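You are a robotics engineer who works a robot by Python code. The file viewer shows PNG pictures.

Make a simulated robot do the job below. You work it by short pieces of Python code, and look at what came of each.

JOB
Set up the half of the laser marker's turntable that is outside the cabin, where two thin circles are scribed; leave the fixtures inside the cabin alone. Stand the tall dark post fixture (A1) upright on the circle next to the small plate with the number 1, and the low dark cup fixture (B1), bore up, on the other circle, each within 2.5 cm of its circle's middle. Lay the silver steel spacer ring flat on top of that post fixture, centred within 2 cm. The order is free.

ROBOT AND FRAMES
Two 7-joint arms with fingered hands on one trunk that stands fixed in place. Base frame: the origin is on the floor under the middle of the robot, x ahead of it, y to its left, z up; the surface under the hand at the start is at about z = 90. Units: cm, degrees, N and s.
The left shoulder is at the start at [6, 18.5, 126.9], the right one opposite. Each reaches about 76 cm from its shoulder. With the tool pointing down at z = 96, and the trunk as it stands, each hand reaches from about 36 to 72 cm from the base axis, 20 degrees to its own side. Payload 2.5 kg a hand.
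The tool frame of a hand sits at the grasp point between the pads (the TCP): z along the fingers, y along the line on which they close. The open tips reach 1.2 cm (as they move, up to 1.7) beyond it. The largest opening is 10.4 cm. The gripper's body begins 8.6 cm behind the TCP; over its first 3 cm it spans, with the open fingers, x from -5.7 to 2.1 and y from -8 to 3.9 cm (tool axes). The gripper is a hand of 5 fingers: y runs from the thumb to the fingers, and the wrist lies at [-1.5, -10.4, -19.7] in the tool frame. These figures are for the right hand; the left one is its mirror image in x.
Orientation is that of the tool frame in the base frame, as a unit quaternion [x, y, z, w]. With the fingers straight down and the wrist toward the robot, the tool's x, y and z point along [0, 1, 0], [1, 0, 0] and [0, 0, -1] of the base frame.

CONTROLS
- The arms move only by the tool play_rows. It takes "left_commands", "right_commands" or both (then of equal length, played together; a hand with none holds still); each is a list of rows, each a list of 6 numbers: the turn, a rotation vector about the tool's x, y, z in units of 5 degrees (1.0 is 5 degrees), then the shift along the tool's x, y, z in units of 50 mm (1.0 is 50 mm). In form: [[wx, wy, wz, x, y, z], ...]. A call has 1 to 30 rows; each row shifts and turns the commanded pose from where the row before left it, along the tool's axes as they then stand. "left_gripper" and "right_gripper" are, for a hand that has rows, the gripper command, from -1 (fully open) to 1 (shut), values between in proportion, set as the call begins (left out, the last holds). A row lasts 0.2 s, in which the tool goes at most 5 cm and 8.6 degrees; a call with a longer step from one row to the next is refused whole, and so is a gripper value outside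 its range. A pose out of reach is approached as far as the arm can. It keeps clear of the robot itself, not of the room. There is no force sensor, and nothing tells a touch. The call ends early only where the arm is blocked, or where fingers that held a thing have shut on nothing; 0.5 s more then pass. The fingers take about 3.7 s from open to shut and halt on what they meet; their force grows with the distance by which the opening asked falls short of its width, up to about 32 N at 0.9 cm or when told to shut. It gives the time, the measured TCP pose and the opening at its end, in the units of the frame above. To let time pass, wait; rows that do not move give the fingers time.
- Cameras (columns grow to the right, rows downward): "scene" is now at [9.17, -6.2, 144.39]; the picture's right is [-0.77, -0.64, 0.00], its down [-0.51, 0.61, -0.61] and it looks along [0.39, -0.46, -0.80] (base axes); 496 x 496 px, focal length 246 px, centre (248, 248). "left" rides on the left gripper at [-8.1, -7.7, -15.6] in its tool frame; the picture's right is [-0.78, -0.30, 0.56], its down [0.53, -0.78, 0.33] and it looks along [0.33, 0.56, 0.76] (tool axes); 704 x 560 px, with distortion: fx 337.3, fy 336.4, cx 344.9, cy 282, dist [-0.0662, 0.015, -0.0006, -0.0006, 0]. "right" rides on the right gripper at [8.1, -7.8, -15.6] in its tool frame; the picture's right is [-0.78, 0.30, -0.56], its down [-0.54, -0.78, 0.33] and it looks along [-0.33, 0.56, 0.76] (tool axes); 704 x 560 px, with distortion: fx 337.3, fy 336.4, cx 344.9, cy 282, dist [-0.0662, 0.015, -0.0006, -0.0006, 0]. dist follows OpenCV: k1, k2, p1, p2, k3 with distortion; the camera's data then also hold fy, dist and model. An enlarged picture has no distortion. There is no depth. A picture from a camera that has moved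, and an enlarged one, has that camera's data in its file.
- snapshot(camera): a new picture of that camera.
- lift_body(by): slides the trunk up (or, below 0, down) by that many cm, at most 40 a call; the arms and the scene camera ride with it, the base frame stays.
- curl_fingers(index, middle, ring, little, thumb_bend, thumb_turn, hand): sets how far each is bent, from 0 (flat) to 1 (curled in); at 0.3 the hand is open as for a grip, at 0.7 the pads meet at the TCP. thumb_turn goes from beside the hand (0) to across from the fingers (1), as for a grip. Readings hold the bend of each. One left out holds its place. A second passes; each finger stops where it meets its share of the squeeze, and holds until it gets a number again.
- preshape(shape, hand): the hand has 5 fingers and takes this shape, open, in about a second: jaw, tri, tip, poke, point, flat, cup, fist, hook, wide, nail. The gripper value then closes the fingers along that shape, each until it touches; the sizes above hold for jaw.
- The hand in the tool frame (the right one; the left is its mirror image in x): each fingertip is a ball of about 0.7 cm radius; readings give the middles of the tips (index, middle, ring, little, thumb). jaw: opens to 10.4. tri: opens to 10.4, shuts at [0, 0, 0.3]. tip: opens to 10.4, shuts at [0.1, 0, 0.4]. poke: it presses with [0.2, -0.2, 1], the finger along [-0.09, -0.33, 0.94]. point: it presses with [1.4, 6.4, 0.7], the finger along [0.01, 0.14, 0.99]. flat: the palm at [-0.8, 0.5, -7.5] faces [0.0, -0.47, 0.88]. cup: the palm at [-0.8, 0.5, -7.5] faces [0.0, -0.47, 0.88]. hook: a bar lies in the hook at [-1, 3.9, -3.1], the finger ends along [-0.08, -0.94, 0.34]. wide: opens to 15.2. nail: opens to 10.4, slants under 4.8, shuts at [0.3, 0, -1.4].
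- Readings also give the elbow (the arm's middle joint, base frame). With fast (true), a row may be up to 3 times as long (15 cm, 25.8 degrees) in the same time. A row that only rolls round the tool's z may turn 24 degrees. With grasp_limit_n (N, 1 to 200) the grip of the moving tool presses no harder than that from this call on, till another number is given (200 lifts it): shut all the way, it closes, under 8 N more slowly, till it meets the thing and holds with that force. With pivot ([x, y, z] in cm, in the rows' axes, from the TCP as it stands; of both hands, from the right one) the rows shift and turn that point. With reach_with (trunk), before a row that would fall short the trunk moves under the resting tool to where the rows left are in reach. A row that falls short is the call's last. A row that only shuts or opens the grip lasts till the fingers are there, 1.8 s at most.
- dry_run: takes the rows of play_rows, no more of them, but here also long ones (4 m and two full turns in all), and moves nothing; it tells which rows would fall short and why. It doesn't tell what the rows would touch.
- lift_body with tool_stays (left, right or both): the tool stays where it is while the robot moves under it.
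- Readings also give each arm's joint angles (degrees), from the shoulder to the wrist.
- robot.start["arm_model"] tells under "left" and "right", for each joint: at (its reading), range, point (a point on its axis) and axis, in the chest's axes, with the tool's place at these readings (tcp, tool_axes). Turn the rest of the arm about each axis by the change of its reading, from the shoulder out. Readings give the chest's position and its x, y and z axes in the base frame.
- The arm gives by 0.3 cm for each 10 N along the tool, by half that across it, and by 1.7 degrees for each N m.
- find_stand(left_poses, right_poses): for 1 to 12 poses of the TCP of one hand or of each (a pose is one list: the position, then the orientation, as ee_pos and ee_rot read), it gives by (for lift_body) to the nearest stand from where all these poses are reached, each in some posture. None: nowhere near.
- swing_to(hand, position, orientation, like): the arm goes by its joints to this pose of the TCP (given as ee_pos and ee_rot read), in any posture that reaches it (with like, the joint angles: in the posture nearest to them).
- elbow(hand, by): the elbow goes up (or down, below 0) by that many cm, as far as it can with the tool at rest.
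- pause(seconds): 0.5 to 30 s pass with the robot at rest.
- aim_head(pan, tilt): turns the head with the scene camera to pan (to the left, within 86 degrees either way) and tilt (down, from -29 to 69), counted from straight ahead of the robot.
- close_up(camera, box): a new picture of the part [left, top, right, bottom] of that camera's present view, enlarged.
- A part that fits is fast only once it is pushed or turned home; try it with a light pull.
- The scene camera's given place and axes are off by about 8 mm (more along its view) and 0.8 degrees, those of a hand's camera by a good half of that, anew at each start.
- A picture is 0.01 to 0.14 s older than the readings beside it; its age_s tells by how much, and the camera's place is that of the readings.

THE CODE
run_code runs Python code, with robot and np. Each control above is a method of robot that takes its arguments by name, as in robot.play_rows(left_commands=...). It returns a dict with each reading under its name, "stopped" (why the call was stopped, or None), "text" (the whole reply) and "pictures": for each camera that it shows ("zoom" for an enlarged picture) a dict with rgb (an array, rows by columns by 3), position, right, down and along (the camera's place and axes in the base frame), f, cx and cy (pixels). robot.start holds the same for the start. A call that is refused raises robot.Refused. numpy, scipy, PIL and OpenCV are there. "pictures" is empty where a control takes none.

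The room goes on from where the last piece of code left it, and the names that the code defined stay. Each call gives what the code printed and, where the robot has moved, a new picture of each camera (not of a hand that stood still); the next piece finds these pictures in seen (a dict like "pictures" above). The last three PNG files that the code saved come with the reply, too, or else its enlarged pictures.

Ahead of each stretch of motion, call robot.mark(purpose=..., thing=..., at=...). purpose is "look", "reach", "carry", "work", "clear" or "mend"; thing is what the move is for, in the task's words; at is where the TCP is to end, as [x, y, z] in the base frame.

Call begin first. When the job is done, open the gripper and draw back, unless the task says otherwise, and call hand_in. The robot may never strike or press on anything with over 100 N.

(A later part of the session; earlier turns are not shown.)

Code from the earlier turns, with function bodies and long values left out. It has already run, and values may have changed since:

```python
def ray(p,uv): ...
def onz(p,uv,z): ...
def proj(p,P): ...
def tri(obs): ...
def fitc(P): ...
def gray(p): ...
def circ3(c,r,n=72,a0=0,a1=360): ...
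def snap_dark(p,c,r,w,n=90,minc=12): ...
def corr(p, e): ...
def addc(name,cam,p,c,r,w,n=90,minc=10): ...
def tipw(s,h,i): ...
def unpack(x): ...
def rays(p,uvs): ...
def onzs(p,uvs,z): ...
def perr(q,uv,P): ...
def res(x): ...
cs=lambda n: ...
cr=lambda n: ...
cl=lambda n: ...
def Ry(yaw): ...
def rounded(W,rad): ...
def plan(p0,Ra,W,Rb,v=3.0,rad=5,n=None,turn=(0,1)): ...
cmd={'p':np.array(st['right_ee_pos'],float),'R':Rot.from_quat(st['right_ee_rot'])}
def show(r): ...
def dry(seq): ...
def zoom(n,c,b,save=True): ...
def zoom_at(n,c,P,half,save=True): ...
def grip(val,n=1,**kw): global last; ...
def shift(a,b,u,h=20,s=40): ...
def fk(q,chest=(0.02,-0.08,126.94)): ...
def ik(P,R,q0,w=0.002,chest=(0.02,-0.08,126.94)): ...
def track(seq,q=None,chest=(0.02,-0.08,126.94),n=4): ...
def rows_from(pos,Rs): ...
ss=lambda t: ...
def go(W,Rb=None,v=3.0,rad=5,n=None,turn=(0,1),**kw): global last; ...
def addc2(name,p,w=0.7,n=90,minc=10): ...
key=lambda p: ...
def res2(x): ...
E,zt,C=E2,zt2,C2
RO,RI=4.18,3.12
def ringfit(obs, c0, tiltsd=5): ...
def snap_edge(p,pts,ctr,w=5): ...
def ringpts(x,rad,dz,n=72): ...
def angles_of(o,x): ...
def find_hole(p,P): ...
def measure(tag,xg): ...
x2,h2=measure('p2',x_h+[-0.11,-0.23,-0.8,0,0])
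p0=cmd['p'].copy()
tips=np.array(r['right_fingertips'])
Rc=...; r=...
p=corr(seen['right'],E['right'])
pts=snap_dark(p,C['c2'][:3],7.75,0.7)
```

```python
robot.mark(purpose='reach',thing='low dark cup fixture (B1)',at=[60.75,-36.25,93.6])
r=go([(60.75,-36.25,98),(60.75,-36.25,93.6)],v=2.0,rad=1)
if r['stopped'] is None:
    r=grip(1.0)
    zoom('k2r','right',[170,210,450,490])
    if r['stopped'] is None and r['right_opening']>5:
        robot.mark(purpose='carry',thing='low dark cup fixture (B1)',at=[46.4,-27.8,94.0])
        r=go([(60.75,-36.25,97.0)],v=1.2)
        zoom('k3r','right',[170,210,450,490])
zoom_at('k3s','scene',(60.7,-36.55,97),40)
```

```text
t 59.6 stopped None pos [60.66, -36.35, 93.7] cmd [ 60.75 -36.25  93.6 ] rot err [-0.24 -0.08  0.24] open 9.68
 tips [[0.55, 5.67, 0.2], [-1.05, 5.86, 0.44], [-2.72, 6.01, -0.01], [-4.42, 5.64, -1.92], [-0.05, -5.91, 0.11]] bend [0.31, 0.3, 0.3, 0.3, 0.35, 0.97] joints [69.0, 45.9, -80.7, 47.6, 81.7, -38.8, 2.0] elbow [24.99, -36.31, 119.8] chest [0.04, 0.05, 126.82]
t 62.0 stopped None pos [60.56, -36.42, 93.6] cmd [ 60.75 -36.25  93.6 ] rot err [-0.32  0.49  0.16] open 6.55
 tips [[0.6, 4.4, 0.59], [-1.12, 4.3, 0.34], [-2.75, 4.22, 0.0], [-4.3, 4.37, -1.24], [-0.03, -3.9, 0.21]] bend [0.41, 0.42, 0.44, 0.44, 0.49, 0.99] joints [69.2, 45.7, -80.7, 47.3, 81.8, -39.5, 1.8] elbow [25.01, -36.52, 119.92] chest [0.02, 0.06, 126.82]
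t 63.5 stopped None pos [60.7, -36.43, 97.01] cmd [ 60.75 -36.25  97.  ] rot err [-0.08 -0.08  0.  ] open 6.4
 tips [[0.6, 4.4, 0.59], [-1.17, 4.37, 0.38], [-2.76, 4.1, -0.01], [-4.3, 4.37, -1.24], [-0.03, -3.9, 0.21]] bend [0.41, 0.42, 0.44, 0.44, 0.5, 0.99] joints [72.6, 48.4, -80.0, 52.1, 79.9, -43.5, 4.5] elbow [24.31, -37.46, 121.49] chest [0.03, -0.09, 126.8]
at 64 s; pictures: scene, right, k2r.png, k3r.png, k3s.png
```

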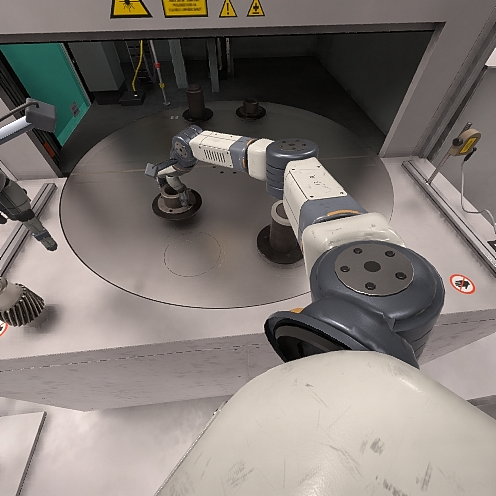

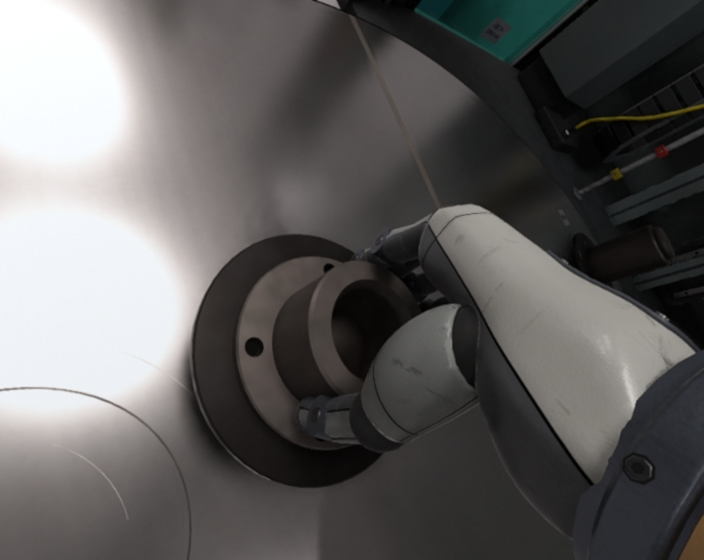

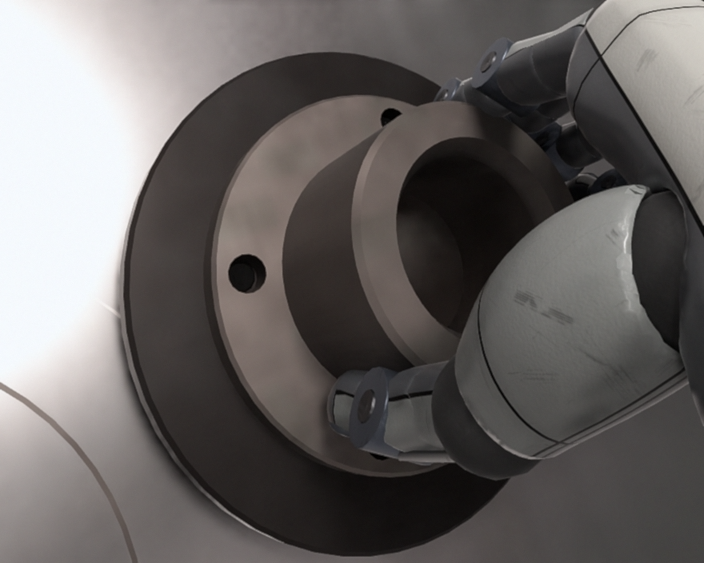

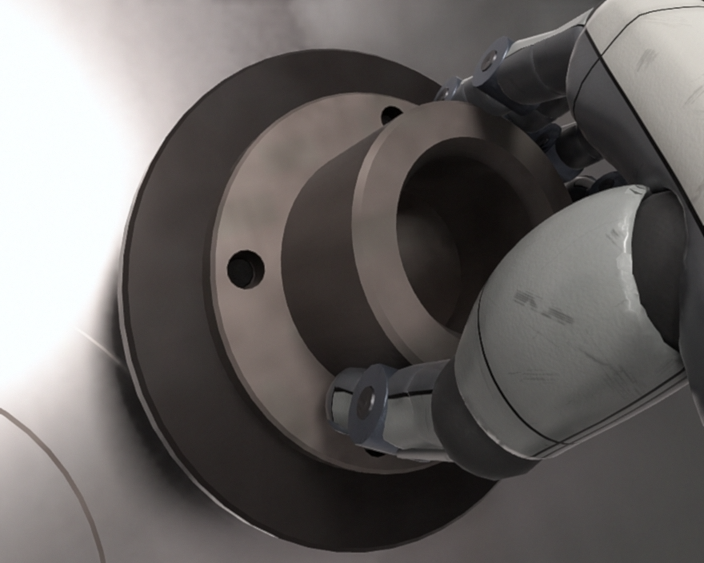

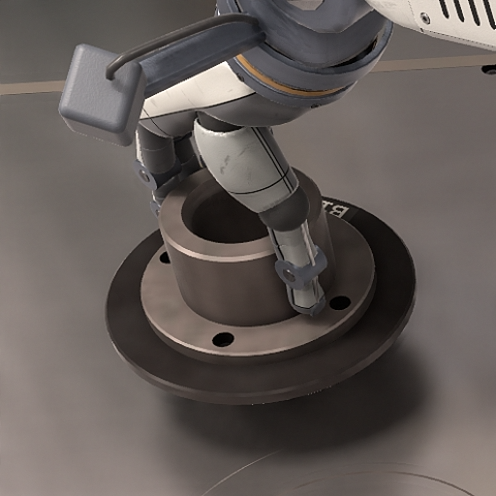

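```python
W=[(46.15,-27.9,97.0),(46.15,-27.9,93.5)]
txt=robot.dry_run(right_commands=plan(cmd['p'],cmd['R'],W,Rc,1.8,2.5))['text'];print(txt)
if txt.startswith('every row'):
    robot.mark(purpose='carry',thing='low dark cup fixture (B1)',at=[46.15,-27.9,93.5])
    r=go(W,Rc,v=1.8,rad=2.5)
    zoom('k4r','right',[170,210,450,490])
    zoom_at('k4s','scene',(46.4,-28.3,93),42)
```

```text
every row is in reach
right fingertips at the last pose, as now bent (base frame): [[50.6, -27.4, 93.0], [50.6, -29.1, 93.2], [50.3, -30.7, 93.6], [50.5, -32.3, 94.8], [42.3, -28.0, 93.2]]
t 67.3 stopped None pos [46.26, -27.96, 93.68] cmd [ 46.15 -27.9   93.5 ] rot err [-0.16  0.    0.16] open 6.28
 tips [[0.59, 4.39, 0.51], [-1.17, 4.37, 0.38], [-2.76, 4.1, -0.01], [-4.3, 4.37, -1.24], [-0.06, -3.81, 0.29]] bend [0.4, 0.42, 0.44, 0.44, 0.52, 1.0] joints [63.3, 70.9, -86.9, 107.8, 42.7, -46.3, 56.0] elbow [15.76, -43.28, 122.02] chest [-0.01, -0.05, 126.78]
at 67 s; pictures: scene, right, k4r.png, k4s.png
```

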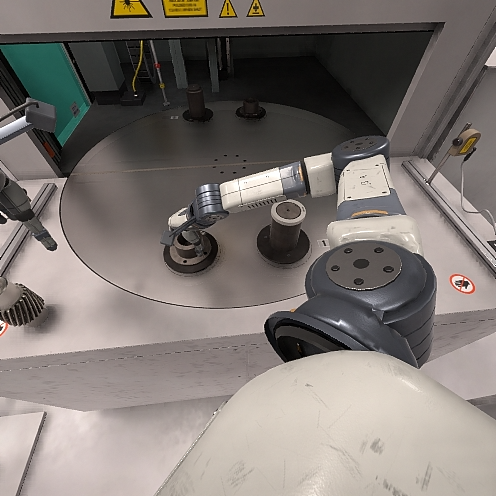

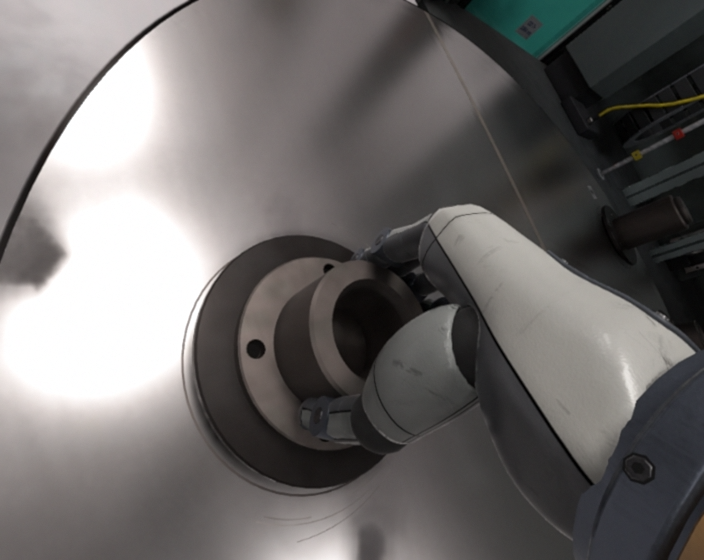

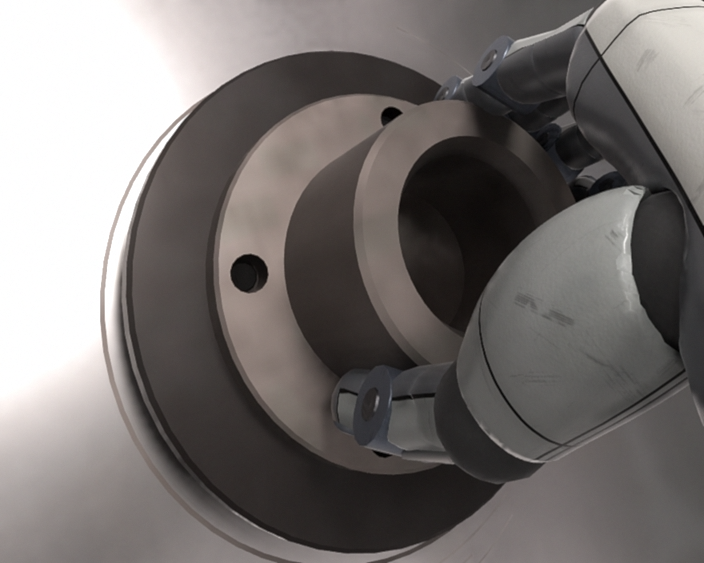

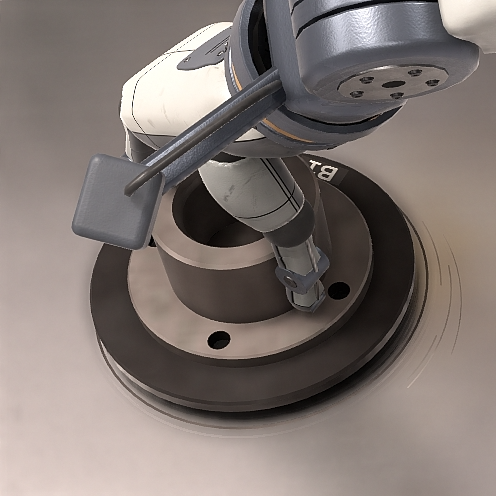

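```python
robot.mark(purpose='clear',thing='low dark cup fixture (B1)',at=[43.5,-34,117])
r=grip(-1.0)
tips=np.array(r['right_fingertips'])
if tips[4,1]<-5.4 and tips[0,1]>5.3:
    W=[(46.2,-27.95,104),(43.5,-34,117)]
    txt=robot.dry_run(right_commands=plan(cmd['p'],cmd['R'],W,Rc,3.2,5))['text'];print(txt)
    if txt.startswith('every row'): r=go(W,Rc,v=3.2,rad=5)
zoom_at('e1','scene',(46.4,-28.3,92),40)
zoom_at('e2','scene',(28.6,-46.66,96),42)
zoom_at('e3','right',(28.6,-46.66,98),110)
```

```text
t 68.8 stopped None pos [46.08, -28.01, 93.56] cmd [ 46.15 -27.9   93.5 ] rot err [-0.16 -0.16  0.  ] open 9.67
 tips [[0.6, 6.0, 0.18], [-1.09, 5.89, 0.39], [-2.69, 5.97, 0.07], [-4.31, 5.75, -1.86], [0.04, -5.99, 0.18]] bend [0.31, 0.3, 0.3, 0.31, 0.3, 0.97] joints [62.8, 71.0, -86.9, 107.8, 42.0, -45.8, 56.5] elbow [15.55, -43.43, 122.03] chest [-0.02, 0.09, 126.85]
every row is in reach
right fingertips at the last pose, as now bent (base frame): [[49.3, -33.4, 116.9], [49.4, -35.1, 116.7], [49.5, -36.7, 117.1], [49.2, -38.3, 119.0], [37.5, -34.0, 116.9]]
t 72.2 stopped None pos [43.21, -34.05, 117.06] cmd [ 43.5 -34.  117. ] rot err [-0.16 -0.16  0.  ] open 9.65
 tips [[0.58, 5.81, 0.17], [-1.09, 5.89, 0.39], [-2.69, 5.97, 0.07], [-4.31, 5.75, -1.86], [0.04, -5.99, 0.18]] bend [0.32, 0.3, 0.3, 0.31, 0.33, 0.97] joints [86.6, 84.5, -64.5, 111.4, 80.9, -77.5, 26.9] elbow [10.46, -45.09, 127.55] chest [-0.02, 0.09, 126.85]
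at 76 s; pictures: scene, right, e1.png, e2.png, e3.png
```

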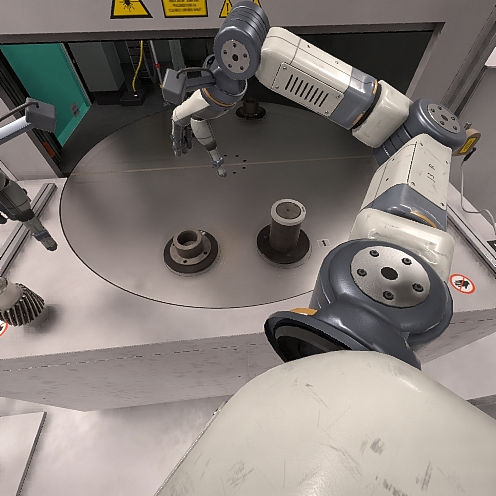

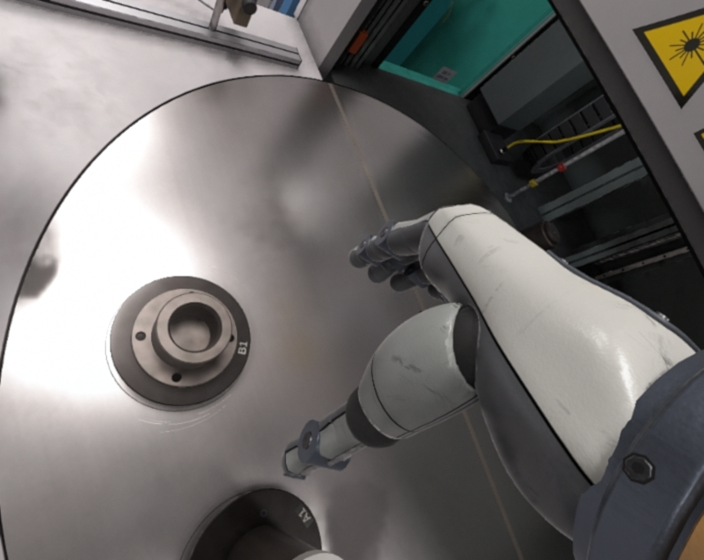

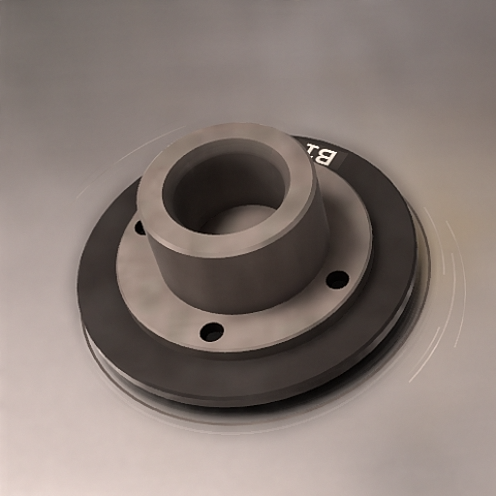

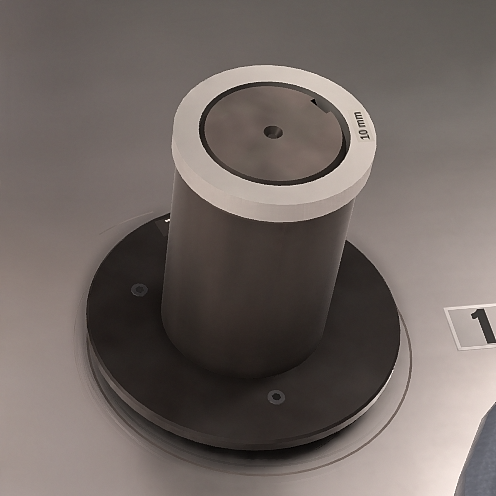

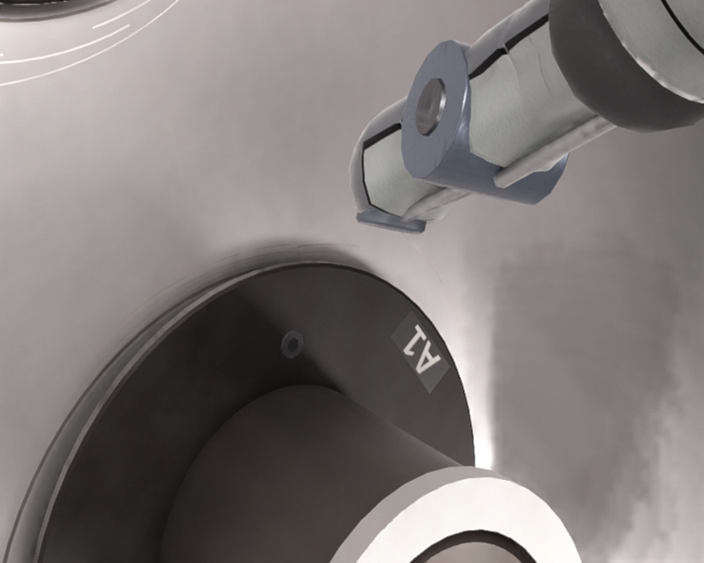

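```python
h=onz(cs('e2'),(273,132),103.3);print('post',h,np.linalg.norm(h[:2]-C['c1'][:2]))
c=np.array([274,129]);p=cs('e2')
o=[(p,snap_edge(p,[(199,128),(272,81),(350,137),(278,186),(220,95),(330,100),(330,172),(220,167)],c,3),RI,0),(p,snap_edge(p,[(173,130),(270,65),(376,138),(205,80),(345,88)],c,3),RO,0),(p,snap_edge(p,[(275,222),(220,210),(335,209)],c,3),RO,1)]
x,e=ringfit(o,h);print('ring',x,e,x[:3]-h)
cc=fitc(onzs(cs('e1'),[(136,200),(240,123),(316,180),(215,258)],96.3));print('cup',cc,np.linalg.norm(cc[0]-C['c2'][:2]))
```

```text
post [ 28.59 -46.64 103.3 ] 0.6171464769445344
ring [ 28.57 -46.68 103.31  -0.07   0.16] 0.005899233061574305 [-0.02 -0.04  0.01]
cup (array([ 46.49, -28.15]), np.float64(3.71), np.float64(0.012)) 0.1257969897840431
at 76 s; pictures: none, as the robot has not moved
```

Request:
hand_in()

```text
Handed in.
```

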